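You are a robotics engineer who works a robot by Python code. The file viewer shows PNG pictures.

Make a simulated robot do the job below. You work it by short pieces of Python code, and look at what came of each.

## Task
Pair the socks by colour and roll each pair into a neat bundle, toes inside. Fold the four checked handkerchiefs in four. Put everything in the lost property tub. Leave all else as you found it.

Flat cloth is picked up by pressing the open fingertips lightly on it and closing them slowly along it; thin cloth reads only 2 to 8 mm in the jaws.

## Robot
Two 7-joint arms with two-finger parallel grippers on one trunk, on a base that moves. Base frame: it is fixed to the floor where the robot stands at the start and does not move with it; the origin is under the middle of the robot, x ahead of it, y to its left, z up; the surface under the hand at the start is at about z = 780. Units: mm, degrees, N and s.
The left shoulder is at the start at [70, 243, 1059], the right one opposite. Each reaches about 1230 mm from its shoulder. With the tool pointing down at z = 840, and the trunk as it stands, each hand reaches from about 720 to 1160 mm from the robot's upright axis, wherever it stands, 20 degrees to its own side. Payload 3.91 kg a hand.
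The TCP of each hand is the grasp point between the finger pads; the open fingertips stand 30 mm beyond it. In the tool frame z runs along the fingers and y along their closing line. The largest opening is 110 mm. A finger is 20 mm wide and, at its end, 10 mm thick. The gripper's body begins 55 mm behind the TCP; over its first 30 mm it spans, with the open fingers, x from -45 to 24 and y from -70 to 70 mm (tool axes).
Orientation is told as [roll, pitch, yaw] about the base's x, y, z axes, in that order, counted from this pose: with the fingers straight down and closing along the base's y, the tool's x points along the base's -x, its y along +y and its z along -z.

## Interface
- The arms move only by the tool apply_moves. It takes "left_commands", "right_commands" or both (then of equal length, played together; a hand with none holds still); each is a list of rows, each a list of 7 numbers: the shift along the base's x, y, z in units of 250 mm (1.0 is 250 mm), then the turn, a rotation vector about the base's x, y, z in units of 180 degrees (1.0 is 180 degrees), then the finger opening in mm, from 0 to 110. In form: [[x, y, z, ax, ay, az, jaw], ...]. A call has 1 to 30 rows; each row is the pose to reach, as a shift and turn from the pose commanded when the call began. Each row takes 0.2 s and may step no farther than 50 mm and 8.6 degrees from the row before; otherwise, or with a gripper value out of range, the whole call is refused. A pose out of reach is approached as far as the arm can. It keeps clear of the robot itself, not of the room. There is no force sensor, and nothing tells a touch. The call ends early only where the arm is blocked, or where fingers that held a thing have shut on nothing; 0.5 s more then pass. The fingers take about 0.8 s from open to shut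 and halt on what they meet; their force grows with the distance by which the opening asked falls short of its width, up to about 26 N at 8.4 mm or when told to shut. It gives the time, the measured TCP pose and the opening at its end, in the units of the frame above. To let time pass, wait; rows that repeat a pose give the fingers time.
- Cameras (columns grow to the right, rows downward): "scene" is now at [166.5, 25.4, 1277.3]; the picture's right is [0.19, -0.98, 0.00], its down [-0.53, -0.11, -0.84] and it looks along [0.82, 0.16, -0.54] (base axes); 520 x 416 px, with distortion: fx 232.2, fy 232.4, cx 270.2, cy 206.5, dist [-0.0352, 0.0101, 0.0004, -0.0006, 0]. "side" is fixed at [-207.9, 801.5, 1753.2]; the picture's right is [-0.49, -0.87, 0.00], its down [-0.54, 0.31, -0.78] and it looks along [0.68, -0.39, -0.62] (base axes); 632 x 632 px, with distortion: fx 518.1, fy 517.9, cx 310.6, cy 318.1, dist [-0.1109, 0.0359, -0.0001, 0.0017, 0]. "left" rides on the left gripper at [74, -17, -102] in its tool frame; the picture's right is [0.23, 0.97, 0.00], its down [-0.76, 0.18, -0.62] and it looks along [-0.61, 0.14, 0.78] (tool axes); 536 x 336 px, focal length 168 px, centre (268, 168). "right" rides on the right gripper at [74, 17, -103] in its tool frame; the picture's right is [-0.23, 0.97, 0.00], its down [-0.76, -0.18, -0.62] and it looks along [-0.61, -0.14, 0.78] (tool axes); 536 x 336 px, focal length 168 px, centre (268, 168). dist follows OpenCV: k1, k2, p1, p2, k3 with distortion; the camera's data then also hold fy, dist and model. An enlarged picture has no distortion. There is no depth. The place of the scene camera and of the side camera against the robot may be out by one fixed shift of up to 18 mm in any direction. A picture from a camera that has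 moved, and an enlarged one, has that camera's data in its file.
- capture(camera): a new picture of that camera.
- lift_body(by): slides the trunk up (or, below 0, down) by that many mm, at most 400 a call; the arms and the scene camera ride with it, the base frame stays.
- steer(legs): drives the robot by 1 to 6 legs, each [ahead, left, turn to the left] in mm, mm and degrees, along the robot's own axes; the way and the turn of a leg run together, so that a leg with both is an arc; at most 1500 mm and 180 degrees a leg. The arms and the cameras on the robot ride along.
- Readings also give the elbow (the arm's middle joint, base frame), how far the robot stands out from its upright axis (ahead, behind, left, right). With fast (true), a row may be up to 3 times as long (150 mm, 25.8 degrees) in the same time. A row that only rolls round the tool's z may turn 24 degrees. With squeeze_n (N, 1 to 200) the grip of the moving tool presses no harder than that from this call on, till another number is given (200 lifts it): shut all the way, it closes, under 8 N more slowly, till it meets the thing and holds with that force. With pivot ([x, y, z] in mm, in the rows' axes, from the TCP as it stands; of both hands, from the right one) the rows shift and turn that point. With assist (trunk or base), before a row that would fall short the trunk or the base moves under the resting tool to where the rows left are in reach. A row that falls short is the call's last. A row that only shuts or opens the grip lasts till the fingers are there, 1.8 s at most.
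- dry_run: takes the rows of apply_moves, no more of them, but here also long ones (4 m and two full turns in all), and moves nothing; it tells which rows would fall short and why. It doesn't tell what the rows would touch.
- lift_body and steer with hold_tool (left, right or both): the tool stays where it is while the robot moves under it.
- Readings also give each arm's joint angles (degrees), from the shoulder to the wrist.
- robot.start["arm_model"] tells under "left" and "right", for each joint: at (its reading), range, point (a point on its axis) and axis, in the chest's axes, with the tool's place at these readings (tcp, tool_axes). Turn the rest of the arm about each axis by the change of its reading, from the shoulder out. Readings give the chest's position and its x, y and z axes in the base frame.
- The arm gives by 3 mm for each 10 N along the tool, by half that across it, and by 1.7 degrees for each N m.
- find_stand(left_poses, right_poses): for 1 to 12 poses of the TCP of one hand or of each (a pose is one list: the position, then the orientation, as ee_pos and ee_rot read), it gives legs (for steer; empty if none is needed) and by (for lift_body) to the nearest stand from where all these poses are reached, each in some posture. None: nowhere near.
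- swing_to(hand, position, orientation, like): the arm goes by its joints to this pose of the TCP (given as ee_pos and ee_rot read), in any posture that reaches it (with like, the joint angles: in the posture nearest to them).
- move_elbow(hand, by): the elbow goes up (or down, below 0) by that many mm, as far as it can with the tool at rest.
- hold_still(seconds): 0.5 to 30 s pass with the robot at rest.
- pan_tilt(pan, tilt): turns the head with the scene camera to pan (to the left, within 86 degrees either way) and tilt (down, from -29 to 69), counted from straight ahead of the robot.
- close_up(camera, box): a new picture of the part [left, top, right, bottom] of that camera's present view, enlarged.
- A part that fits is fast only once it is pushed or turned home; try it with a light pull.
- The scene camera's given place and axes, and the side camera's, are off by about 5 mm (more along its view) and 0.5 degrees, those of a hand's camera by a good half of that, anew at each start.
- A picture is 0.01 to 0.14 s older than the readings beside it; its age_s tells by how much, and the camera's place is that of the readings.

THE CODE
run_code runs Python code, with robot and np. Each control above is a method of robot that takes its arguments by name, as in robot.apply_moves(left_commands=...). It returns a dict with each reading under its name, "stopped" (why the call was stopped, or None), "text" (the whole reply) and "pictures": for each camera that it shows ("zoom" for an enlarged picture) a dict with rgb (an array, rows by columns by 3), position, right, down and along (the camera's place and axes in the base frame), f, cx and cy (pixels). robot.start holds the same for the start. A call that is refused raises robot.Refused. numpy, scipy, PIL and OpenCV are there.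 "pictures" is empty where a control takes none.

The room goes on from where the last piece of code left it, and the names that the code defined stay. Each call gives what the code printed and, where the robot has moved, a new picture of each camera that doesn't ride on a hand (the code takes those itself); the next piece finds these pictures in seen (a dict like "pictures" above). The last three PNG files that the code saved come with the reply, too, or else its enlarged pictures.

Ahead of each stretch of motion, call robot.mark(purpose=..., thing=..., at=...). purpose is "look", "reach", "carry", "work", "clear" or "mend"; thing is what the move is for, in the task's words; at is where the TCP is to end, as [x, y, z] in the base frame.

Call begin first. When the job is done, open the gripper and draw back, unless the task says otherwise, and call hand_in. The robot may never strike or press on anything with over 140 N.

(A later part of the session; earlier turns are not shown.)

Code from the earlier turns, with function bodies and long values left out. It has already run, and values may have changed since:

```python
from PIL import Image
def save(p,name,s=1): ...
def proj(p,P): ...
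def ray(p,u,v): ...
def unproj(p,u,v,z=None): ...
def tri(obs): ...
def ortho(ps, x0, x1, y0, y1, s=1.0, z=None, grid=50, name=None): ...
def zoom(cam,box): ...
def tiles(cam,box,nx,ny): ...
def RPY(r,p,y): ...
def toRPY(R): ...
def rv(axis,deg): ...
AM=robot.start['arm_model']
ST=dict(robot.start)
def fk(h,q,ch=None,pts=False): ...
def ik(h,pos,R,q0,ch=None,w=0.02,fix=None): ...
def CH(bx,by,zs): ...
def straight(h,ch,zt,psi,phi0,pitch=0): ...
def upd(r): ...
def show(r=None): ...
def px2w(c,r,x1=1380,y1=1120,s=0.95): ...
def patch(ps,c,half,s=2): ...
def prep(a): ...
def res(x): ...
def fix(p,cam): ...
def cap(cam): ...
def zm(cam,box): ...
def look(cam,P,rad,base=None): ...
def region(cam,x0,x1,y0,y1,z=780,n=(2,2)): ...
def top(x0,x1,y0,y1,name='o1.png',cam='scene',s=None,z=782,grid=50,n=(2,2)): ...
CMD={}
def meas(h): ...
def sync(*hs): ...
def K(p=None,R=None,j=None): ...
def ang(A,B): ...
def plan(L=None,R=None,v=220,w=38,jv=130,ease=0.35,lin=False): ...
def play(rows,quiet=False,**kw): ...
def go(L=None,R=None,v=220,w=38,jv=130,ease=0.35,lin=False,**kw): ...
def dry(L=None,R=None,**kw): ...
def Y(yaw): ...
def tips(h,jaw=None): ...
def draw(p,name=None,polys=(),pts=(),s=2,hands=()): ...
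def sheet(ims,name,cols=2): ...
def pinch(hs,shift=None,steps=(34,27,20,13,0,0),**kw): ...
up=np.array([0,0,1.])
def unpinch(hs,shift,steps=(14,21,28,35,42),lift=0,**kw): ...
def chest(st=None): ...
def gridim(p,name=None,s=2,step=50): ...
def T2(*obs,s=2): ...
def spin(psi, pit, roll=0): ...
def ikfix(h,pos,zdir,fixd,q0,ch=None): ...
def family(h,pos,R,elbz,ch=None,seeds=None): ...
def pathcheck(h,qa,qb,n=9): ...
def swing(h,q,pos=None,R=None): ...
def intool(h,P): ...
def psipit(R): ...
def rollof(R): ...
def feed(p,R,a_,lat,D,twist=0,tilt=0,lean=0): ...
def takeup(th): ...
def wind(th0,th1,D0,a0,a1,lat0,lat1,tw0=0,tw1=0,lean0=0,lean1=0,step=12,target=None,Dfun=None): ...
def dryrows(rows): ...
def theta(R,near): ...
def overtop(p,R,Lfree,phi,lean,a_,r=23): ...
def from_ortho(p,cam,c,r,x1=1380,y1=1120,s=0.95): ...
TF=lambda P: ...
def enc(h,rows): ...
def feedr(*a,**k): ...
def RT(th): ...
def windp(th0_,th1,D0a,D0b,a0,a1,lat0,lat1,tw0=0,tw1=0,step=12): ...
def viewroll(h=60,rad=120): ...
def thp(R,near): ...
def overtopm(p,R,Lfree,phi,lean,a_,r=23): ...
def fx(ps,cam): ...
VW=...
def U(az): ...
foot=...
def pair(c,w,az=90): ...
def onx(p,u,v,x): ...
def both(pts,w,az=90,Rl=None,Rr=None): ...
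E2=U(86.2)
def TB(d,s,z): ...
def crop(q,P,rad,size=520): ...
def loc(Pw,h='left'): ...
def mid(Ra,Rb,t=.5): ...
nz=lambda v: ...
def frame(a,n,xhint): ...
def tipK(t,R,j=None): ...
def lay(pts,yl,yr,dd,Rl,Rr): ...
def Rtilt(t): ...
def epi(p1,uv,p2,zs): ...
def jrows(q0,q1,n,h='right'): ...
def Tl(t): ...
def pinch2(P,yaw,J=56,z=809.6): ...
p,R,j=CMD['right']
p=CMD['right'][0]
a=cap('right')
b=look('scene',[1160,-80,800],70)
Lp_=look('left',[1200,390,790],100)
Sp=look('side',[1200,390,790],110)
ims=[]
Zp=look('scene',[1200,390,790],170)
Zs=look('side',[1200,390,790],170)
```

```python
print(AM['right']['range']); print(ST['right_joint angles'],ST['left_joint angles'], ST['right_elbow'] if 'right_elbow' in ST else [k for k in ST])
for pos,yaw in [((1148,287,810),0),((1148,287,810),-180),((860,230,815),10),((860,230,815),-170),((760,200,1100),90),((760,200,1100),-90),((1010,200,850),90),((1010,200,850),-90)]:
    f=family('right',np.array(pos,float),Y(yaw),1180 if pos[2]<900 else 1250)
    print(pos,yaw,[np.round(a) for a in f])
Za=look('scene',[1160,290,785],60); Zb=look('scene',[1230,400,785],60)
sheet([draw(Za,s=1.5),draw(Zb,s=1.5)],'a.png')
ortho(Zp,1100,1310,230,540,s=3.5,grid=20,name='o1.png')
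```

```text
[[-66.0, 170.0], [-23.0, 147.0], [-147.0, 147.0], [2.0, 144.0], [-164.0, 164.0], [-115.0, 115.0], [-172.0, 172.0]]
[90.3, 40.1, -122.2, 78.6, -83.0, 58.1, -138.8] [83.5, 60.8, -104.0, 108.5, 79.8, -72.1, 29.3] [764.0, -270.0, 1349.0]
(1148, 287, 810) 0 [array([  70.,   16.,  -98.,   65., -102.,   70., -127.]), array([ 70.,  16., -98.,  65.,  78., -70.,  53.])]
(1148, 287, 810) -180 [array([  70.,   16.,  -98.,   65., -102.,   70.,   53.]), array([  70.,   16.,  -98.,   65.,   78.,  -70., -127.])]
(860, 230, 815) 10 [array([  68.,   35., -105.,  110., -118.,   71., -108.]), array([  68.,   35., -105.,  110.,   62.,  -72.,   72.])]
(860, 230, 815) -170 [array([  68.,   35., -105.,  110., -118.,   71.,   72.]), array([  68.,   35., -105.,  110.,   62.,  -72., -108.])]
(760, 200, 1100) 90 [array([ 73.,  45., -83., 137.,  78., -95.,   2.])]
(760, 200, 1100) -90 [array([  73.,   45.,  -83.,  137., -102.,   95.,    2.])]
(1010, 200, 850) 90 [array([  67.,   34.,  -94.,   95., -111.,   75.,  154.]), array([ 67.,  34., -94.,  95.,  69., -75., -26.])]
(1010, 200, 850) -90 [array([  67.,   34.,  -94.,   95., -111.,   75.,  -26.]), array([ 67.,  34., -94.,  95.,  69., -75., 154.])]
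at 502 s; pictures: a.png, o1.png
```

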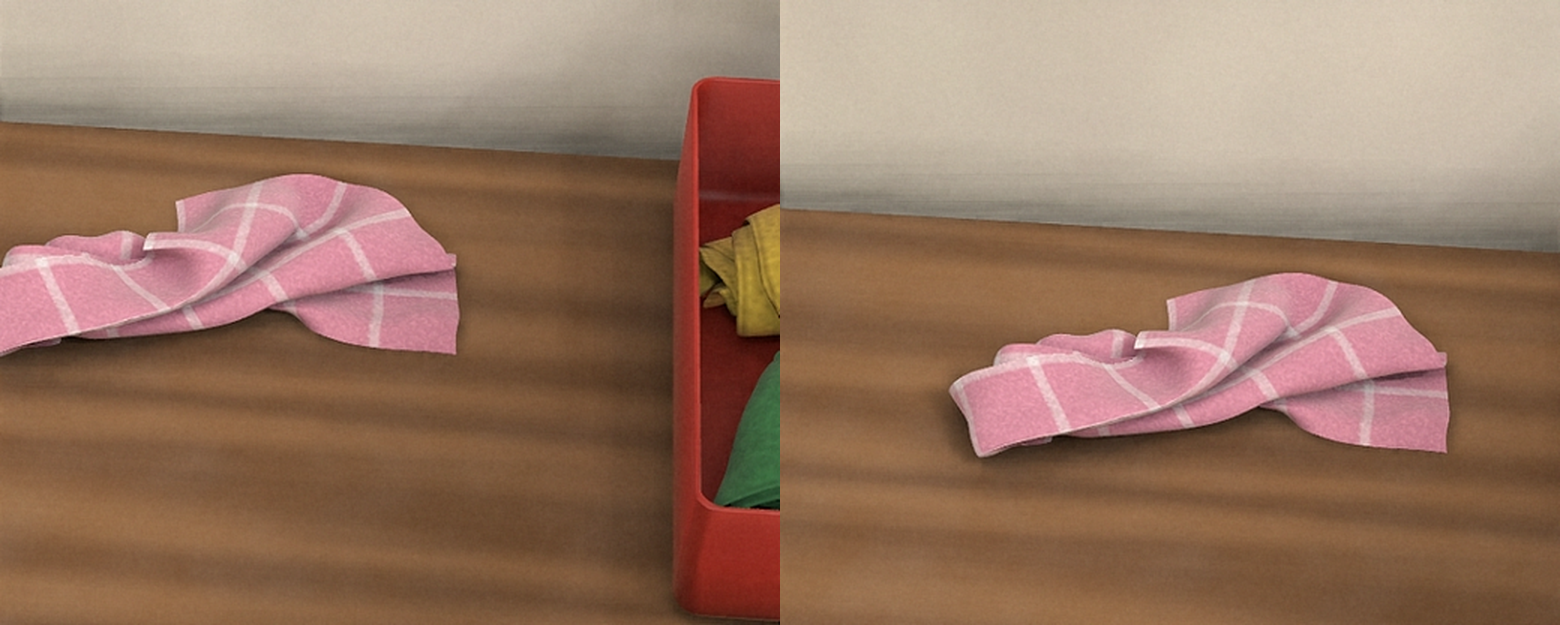

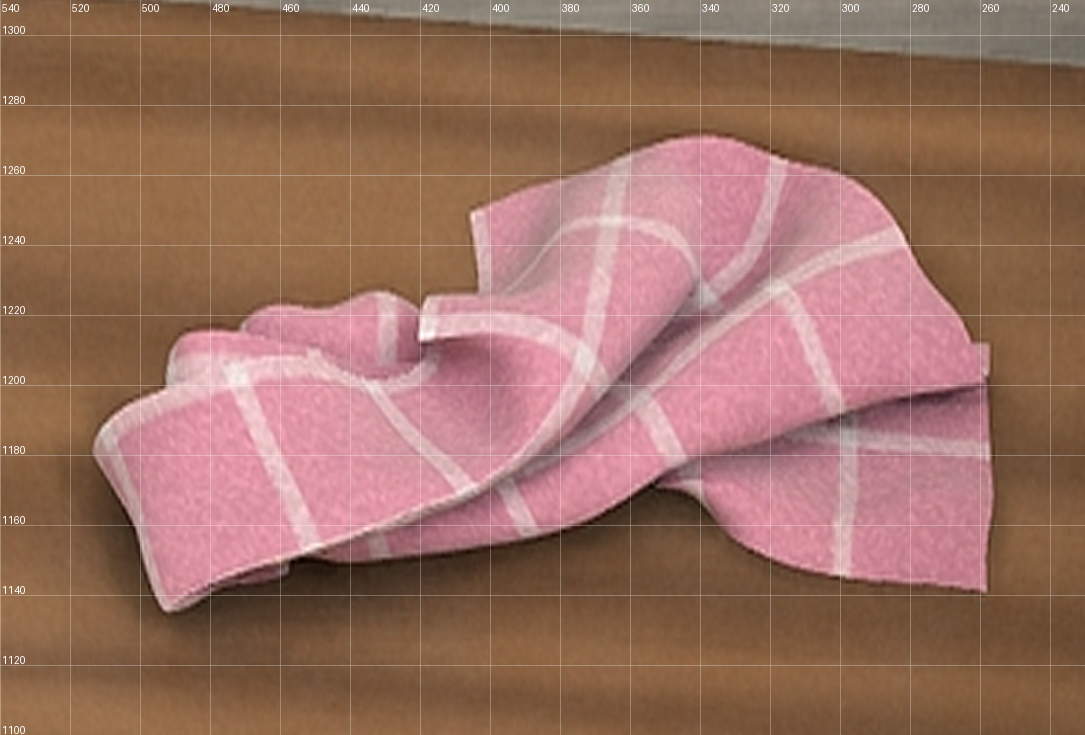

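```python
robot.mark(purpose='reach',thing='pink checked handkerchief (first corner)',at=[1150,288,809])
KR=[K([1138,-10,935],Y(-25),38),K([1138,110,945],Y(-85)),K([1144,240,915],Y(-150)),K([1150,288,845],Y(-182))]
dry(R=KR,w=42)
go(R=KR,w=42)
q=look('right',[1150,288,781],70)
draw(q,'a.png',polys=foot('right'),pts=[[1141,258,782]])
Z=look('scene',[1160,290,785],60); draw(Z,'b.png',polys=foot('right'),hands=['right'])
```

```text
24 rows: every row is in reach
R cmd [1150.  288.  845.] err [-0.3  0.7  0. ] rot [0.5, -0.2, 177.8] jaw 40.0 q [87.6, 11.8, -125.8, 67.8, -77.6, 55.7, 55.9] t 506.8
at 507 s; pictures: scene, side, a.png, b.png
```

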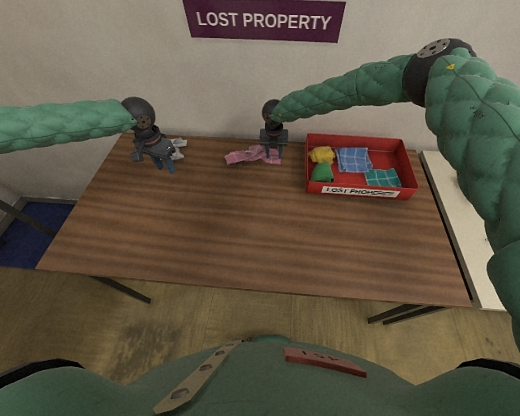

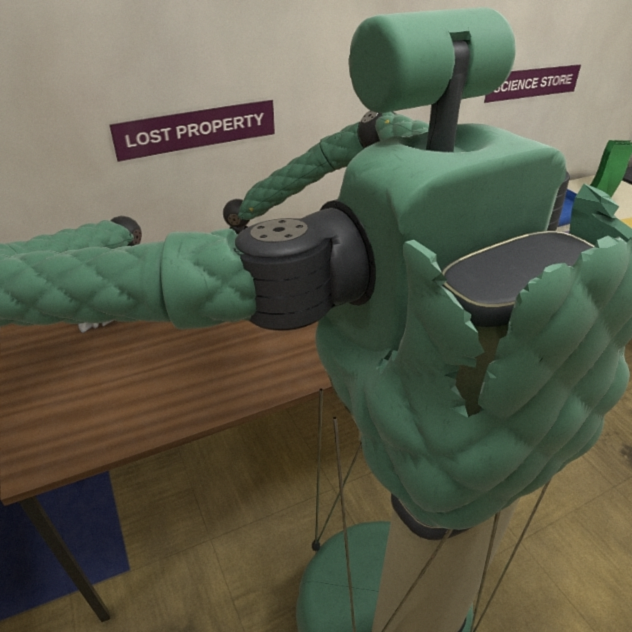

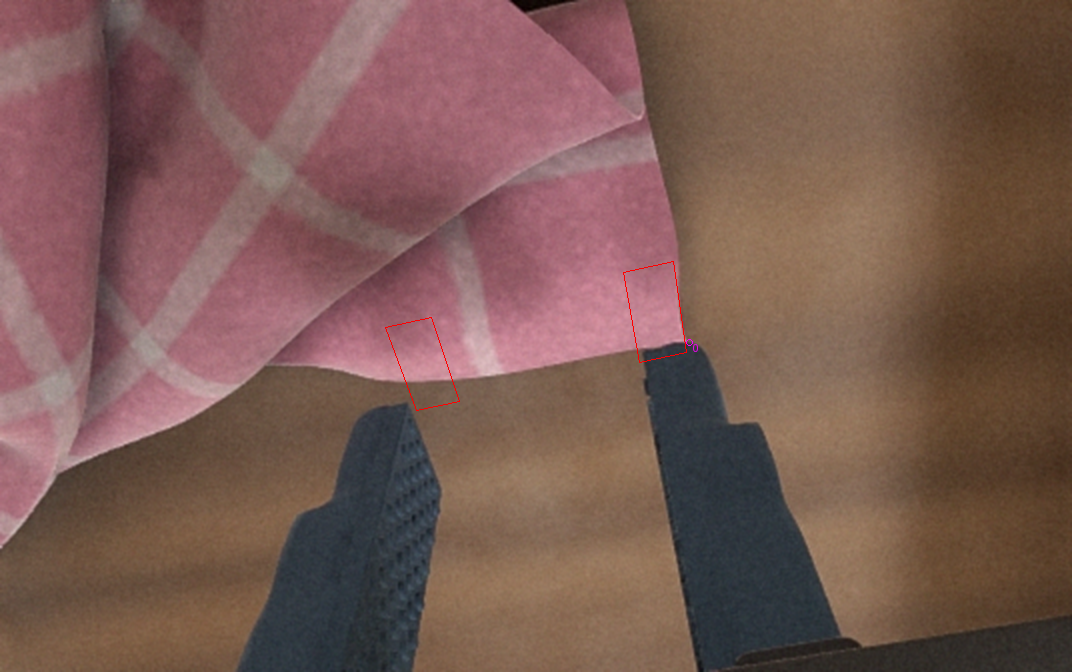

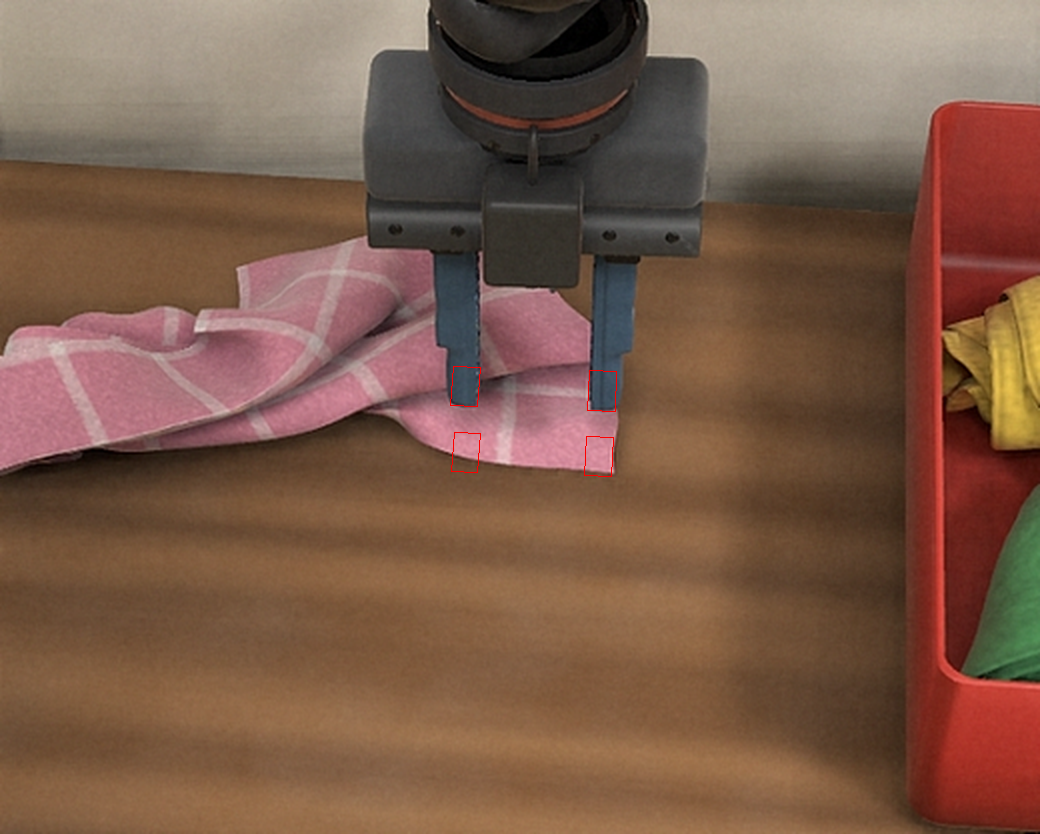

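```python
CMD['right'][2]=40.
go(R=[K([1151,289,825]),K([1151,289,809.3])],v=[100,45])
pinch(['right'],{'right':U(88)[:2]},steps=(33,27,21,14,0,0))
robot.mark(purpose='carry',thing='pink checked handkerchief (draw it out from the wall)',at=[880,240,820])
go(R=[K([1138,298,822]),K([1105,290,826])],v=100)
q=look('right',CMD['right'][0]-up*30,70); draw(q,'a.png')
Z=look('scene',[1160,340,785],120); draw(Z,'b.png')
```

```text
R cmd [1151.   289.   809.3] err [0.2 0.2 2.5] rot [0.3, 0.0, 177.8] jaw 39.6 q [85.3, 10.5, -126.8, 64.7, -77.3, 54.0, 54.5] t 508.2
R cmd [1151.6  306.   809.3] err [ 0.6 -0.8  2.5] rot [0.5, 0.1, 177.8] jaw 8.1 q [85.0, 9.1, -126.5, 63.5, -77.3, 54.4, 55.0] t 509.4
R cmd [1105.  290.  826.] err [-0.1  0.7  0.3] rot [0.5, 0.0, 177.9] jaw 8.1 q [86.9, 14.0, -125.3, 74.7, -83.5, 54.4, 62.5] t 510.9
at 511 s; pictures: scene, side, a.png, b.png
```

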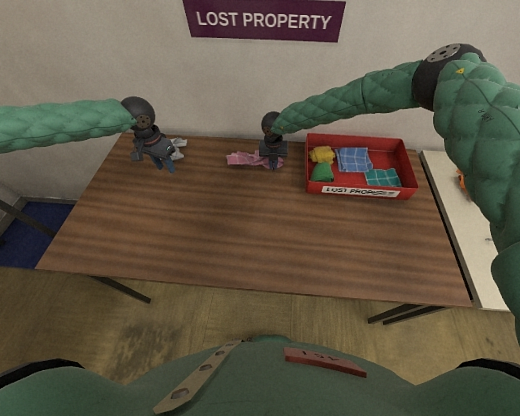

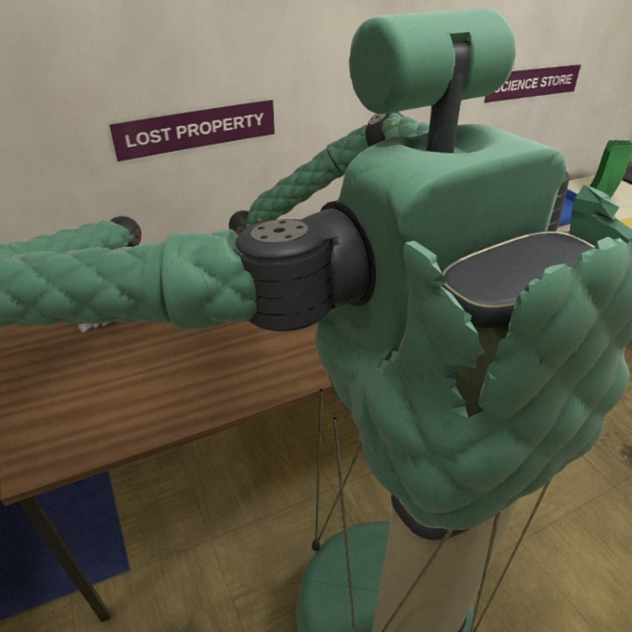

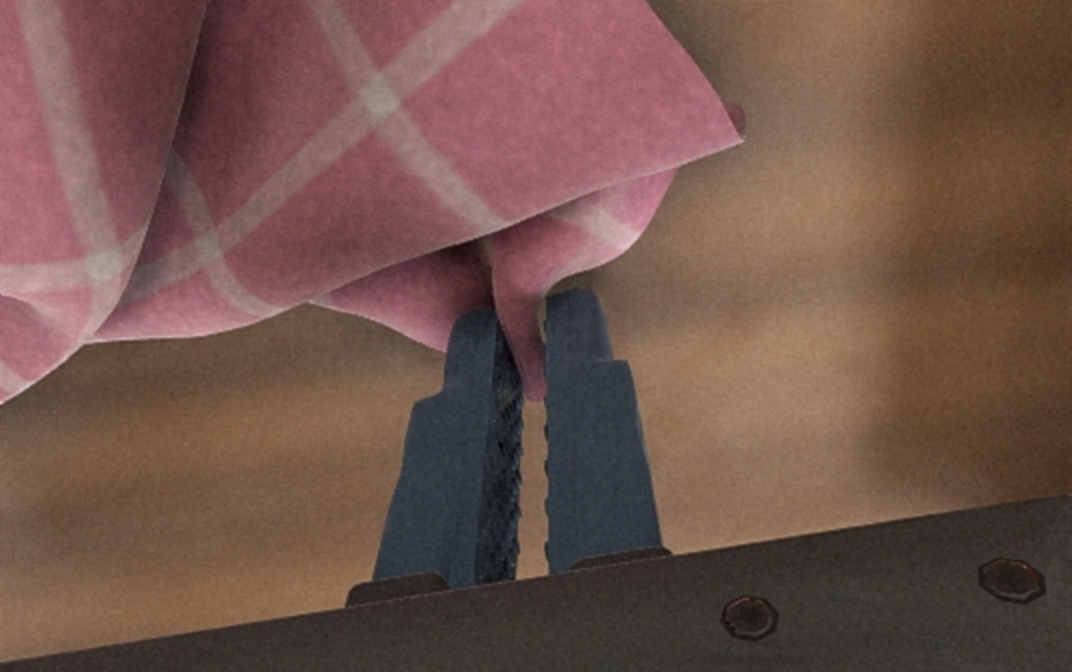

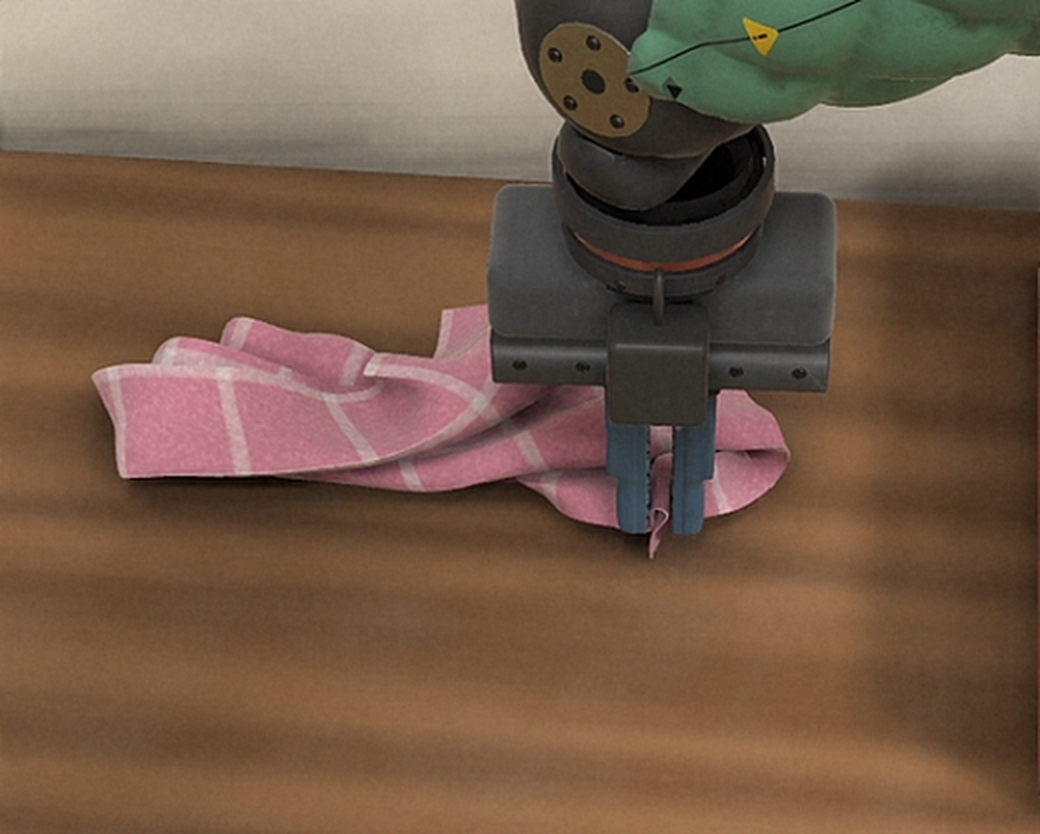

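```python
robot.mark(purpose='carry',thing='pink checked handkerchief (draw it out from the wall)',at=[950,230,960])
go(R=[K([1060,275,890],Y(-175)),K([950,230,960],Y(-155))],v=170)
q=look('right',[1080,320,820],200); draw(q,'a.png')
Z=look('scene',[1090,350,820],190); draw(Z,'b.png')
```

```text
R cmd [950. 230. 960.] err [-0.3  0.4  0.3] rot [0.3, 0.1, -155.1] jaw 8.1 q [101.0, 27.6, -127.6, 108.4, -91.3, 56.3, 53.7] t 513.1
at 513 s; pictures: scene, side, a.png, b.png
```

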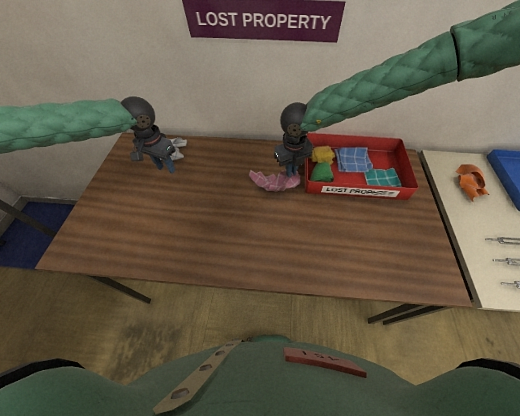

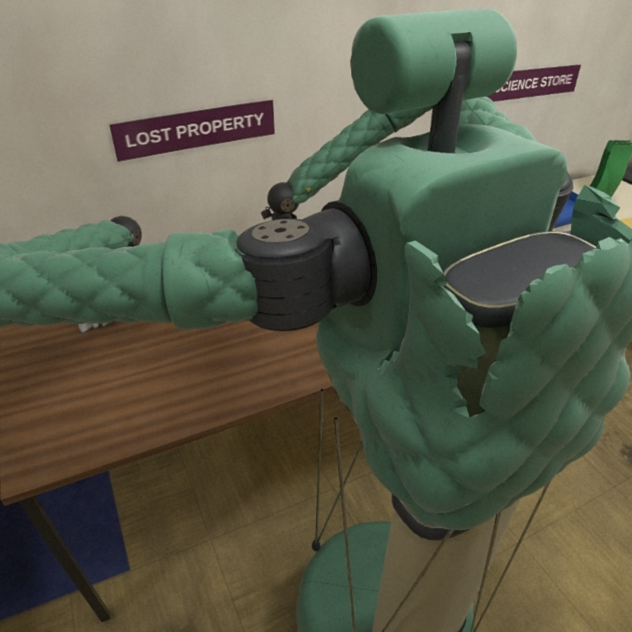

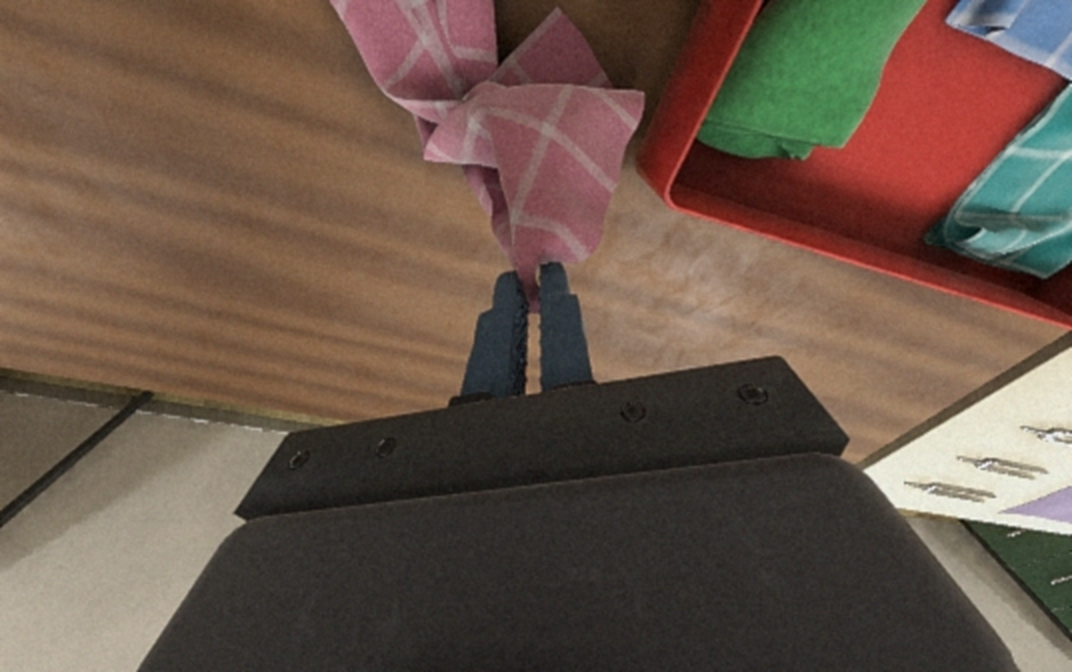

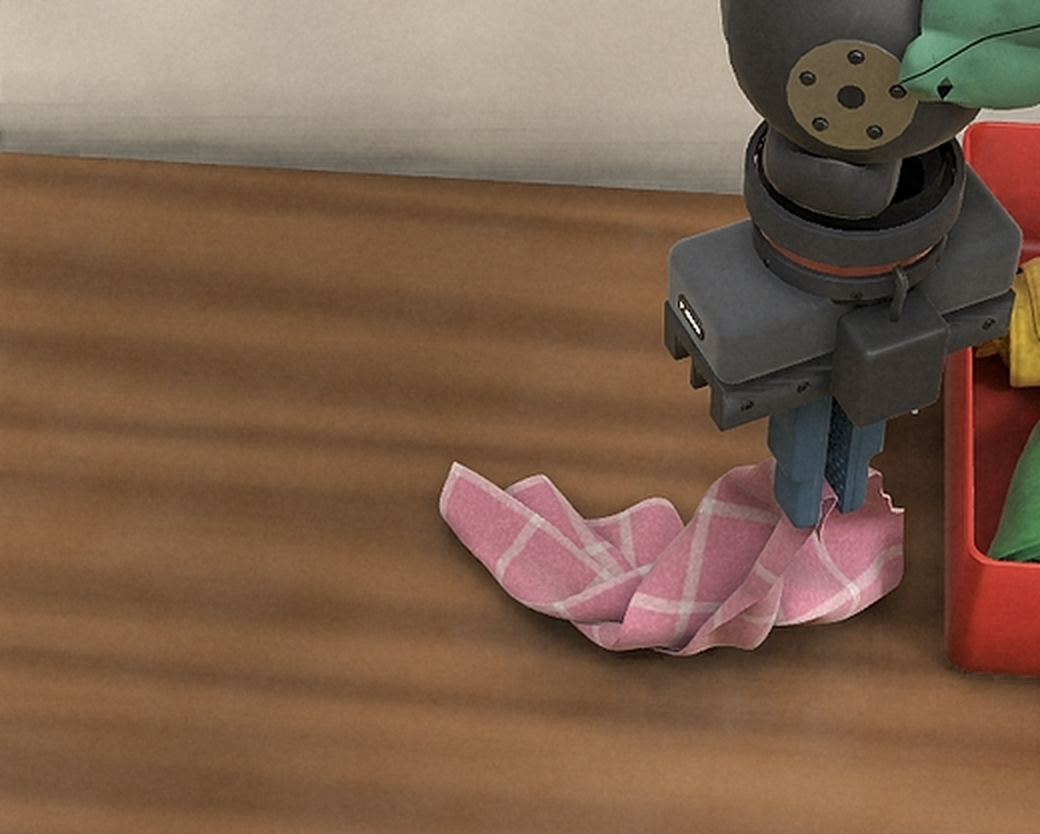

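```python
q0=cap('right'); draw(q0,'a.png')
print(unproj(q,557/2,8/2,783), unproj(q,643/2,92/2,815))
q=look('right',[1060,260,790],130,base=q0); draw(q,'b.png')
ortho(q0,850,1250,100,500,s=2.2,name='o1.png')
```

```text
[1055.6  237.6  783. ] [1027.  179.  815.]
at 513 s; pictures: a.png, b.png, o1.png
```

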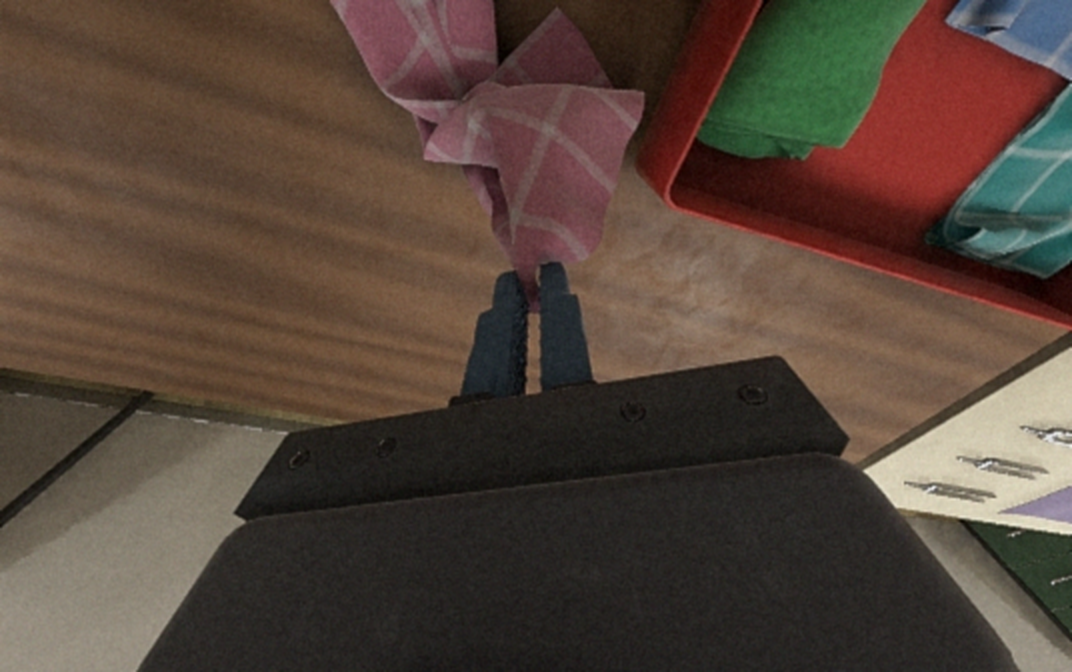

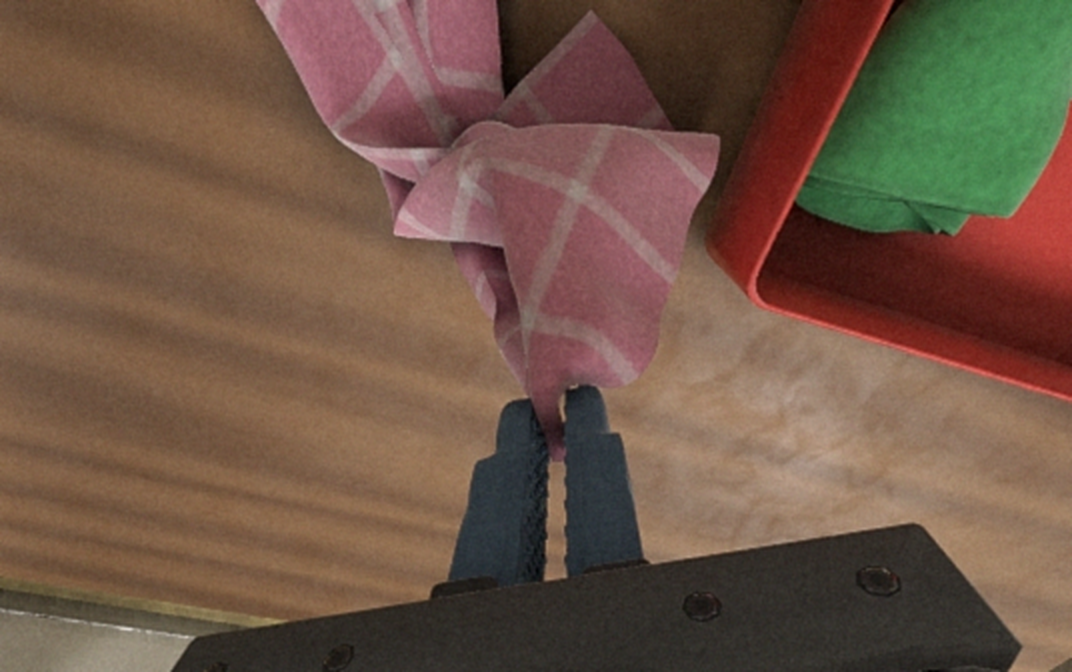

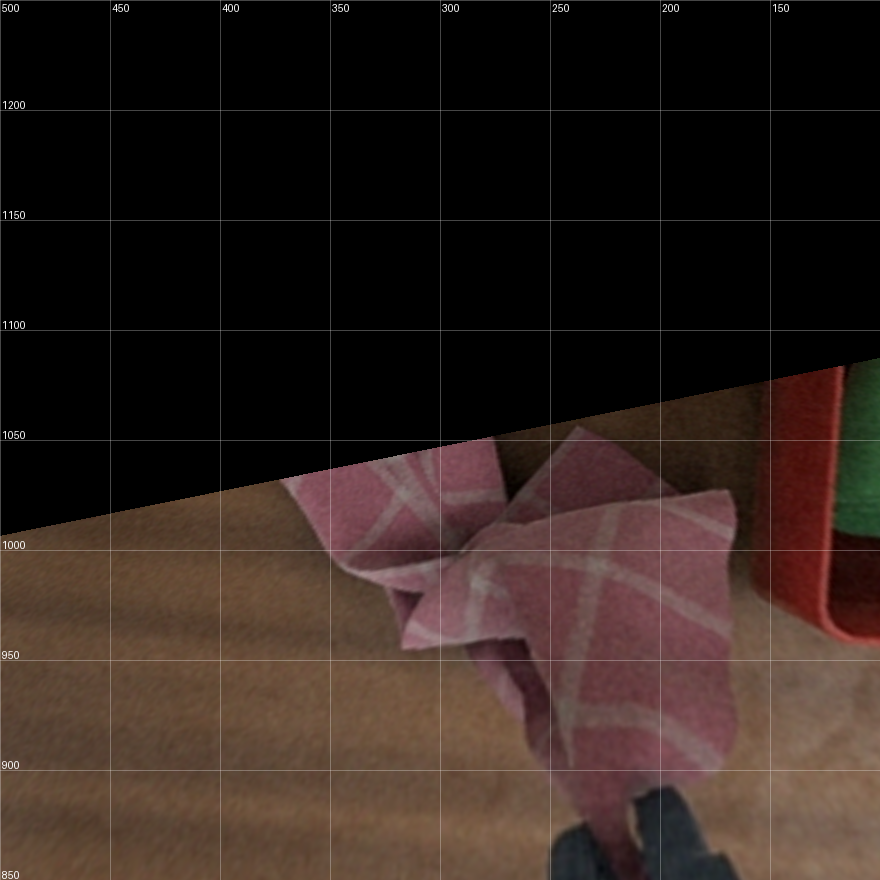

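```python
robot.mark(purpose='work',thing='pink checked handkerchief (draw one edge out straight)',at=[745,215,850])
KR=[K([895,255,1008],Y(-160)),K([815,240,935],Y(-163)),K([745,215,850],Y(-165))]
KL=[K([985,600,965],Y(-55),38),K([1020,500,950],Y(-100)),K([1040,400,930],Y(-140))]
dry(L=KL,R=KR,v=160)
go(L=KL,R=KR,v=160)
q=look('left',[960,260,790],170); draw(q,'a.png')
Z=look('scene',[900,280,790],220); draw(Z,'b.png')
ortho([cap('left')],700,1150,100,500,s=2,name='o1.png')
```

```text
18 rows: every row is in reach
L cmd [1040.  400.  930.] err [-1.3 -0.3  0.7] rot [0.0, -0.1, -139.8] jaw 37.4 q [83.5, 33.0, -106.5, 95.3, 81.8, -70.4, -75.9] t 518.2
R cmd [745. 215. 850.] err [-0.2 -0.6  0.4] rot [0.3, -0.2, -165.0] jaw 8.1 q [84.0, 33.1, -126.0, 125.5, -120.0, 62.9, 87.2] t 518.2
at 518 s; pictures: scene, side, a.png, b.png, o1.png
```

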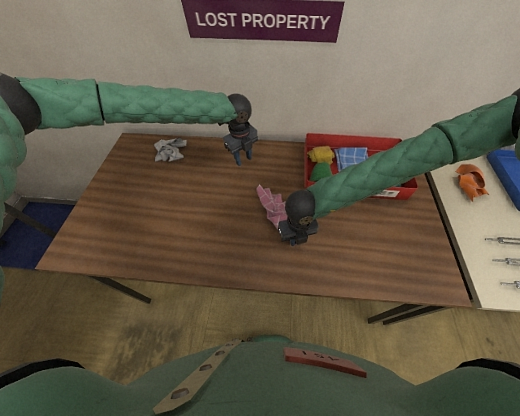

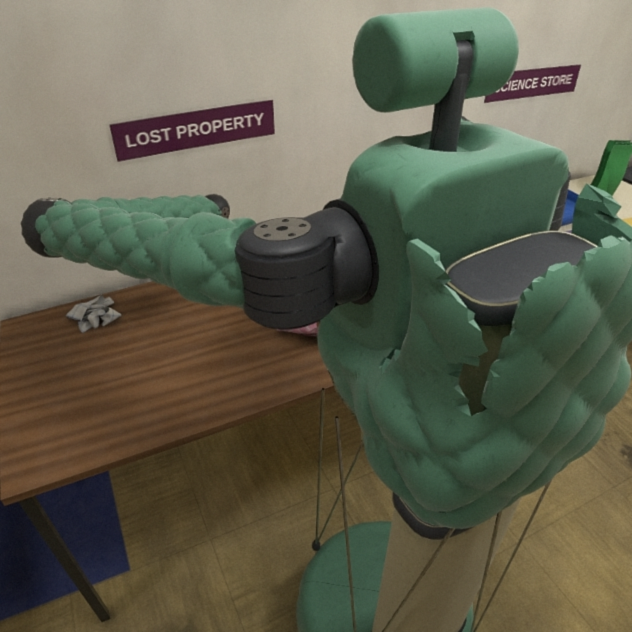

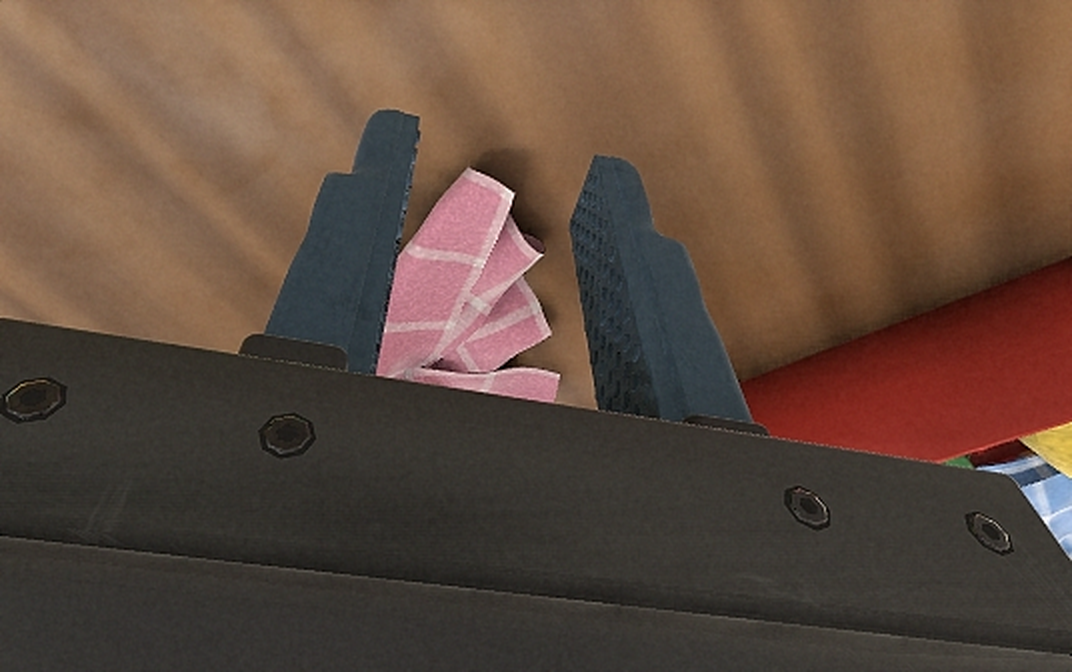

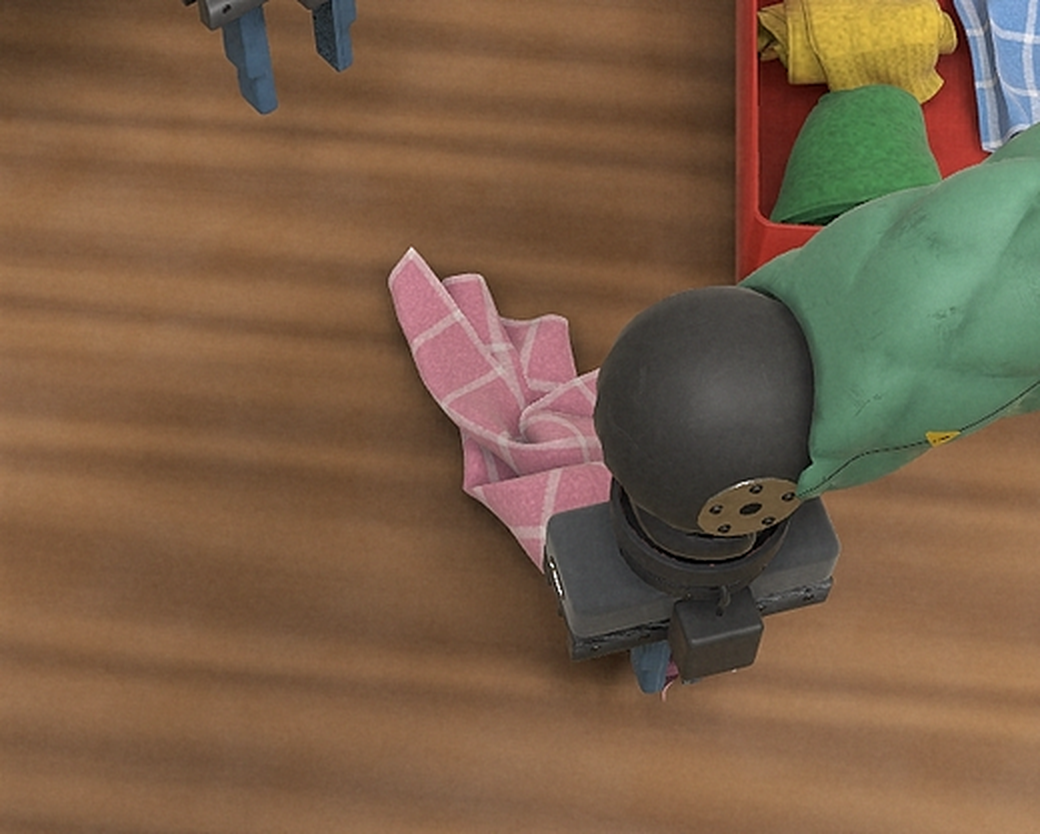

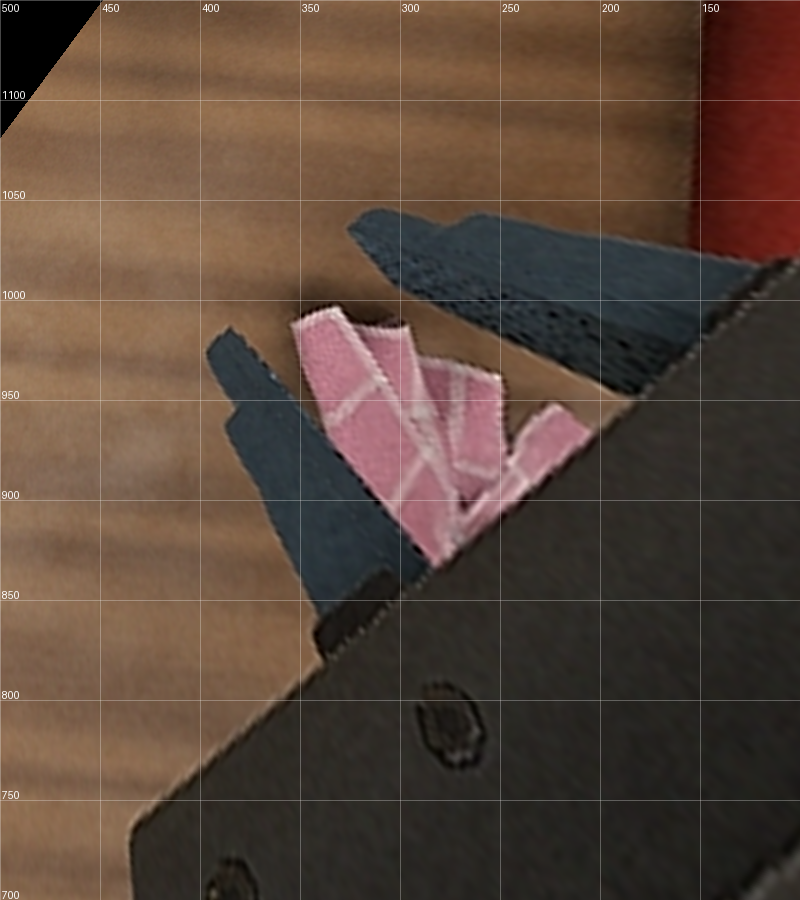

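```python
qr=cap('right'); draw(qr,'b.png')
ql=look('left',[940,240,790],55); draw(ql,'a.png')
Z=look('scene',[930,280,790],70); draw(Z,'c.png')
```

```text
at 518 s; pictures: b.png, a.png, c.png
```

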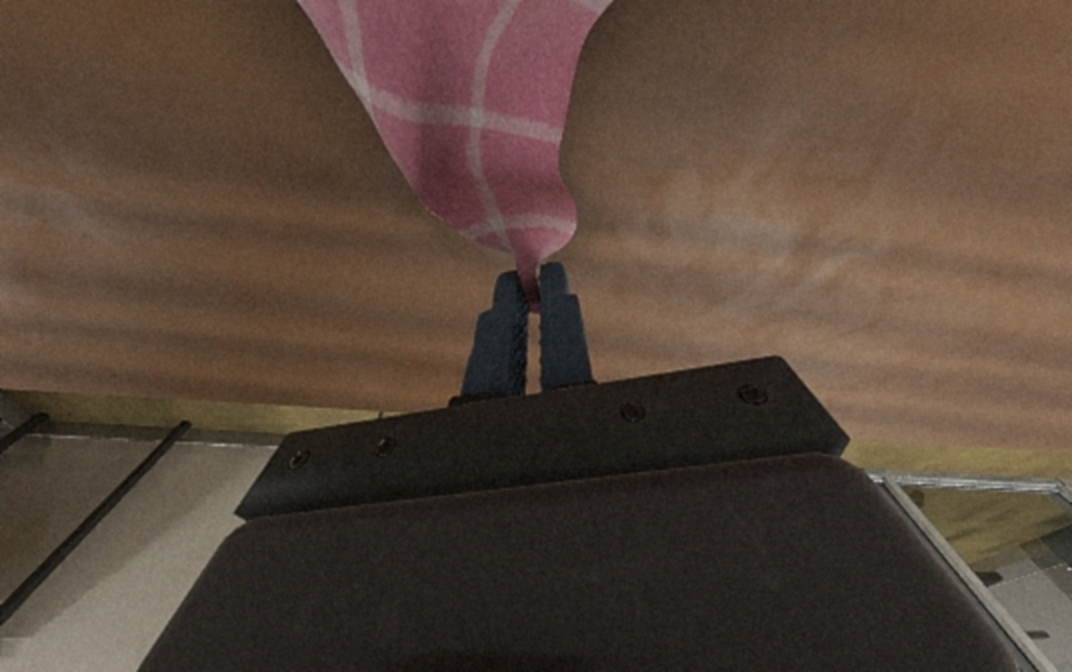

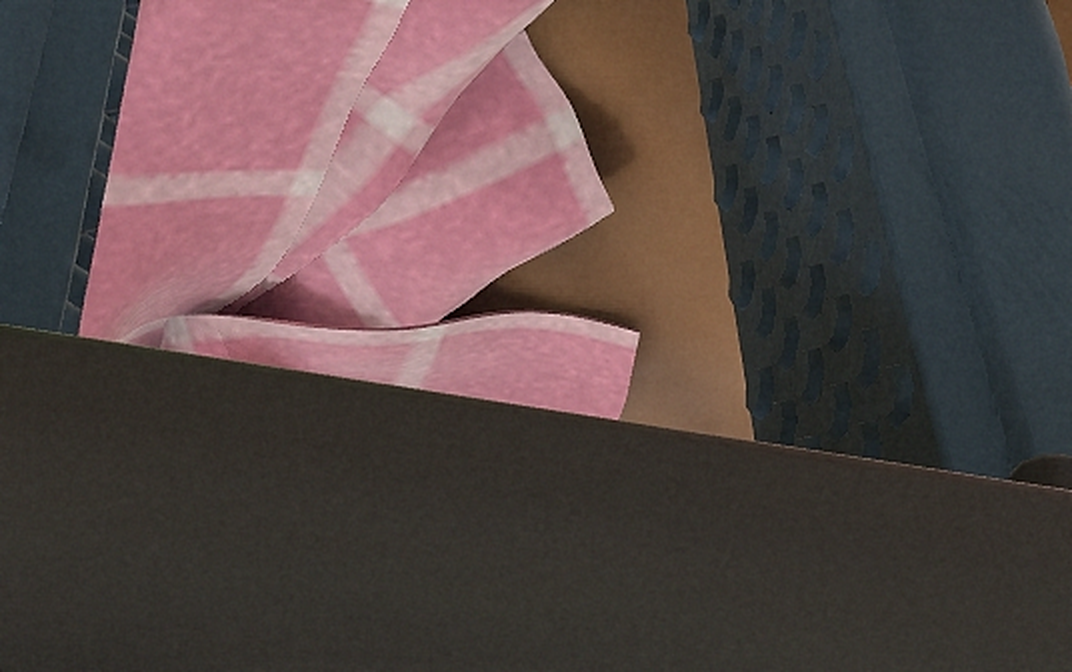

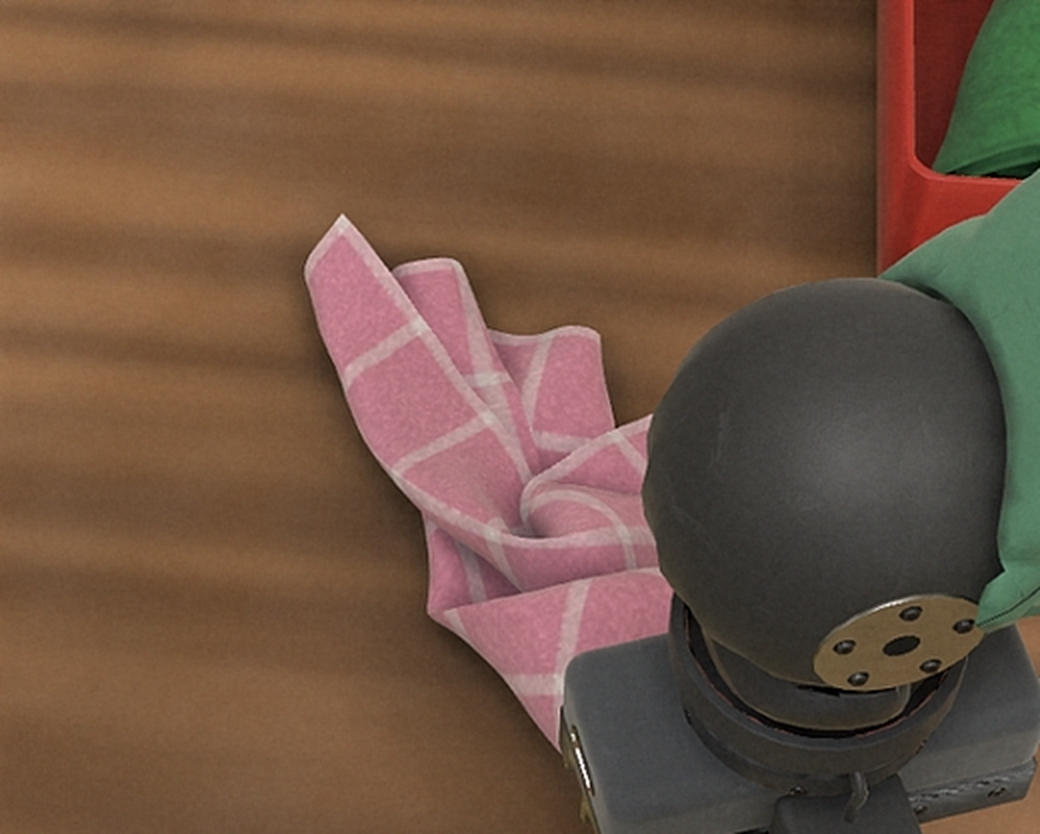

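```python
SP=unproj(ql,638/2,332/2,783); print(SP, unproj(ql,620/2,420/2,783), unproj(ql,440/2,322/2,786), unproj(ql,612/2,210/2,783))
robot.mark(purpose='reach',thing='pink checked handkerchief (second corner)',at=[920,238,809])
tipR=CMD['right'][0]-up*30
Rr=rv(U(105),-27)@Y(-165); print(Rr[:,2])
KR=[tipK(tipR,mid(Y(-165),Rr,.7)),tipK(tipR,Rr)]
KL=[K([975,310,900],Y(-136)),K([921,238,848],Y(-132))]
dry(L=KL,R=KR,v=170)
go(L=KL,R=KR,v=170)
q=look('left',[925,235,781],70)
draw(q,'a.png',polys=foot('left'),pts=[SP])
Z=look('scene',[930,250,800],70); draw(Z,'b.png',polys=foot('left'))
```

```text
[950.2 225.  783. ] [934.4 207.  783. ] [925.2 250.8 786. ] [963.2 252.9 783. ]
[ 0.4  0.1 -0.9]
9 rows: every row is in reach
L cmd [921. 238. 848.] err [-1.4 -0.8 -0.2] rot [-0.1, 0.1, -132.3] jaw 37.4 q [76.7, 20.2, -109.1, 99.1, 72.3, -69.3, -48.5] t 520.5
R cmd [731.8 211.5 846.7] err [-0.  -0.4 -0.2] rot [0.3, 26.8, -165.1] jaw 8.1 q [76.8, 36.3, -127.7, 132.9, -160.3, 72.4, 104.9] t 520.5
at 521 s; pictures: scene, side, a.png, b.png
```

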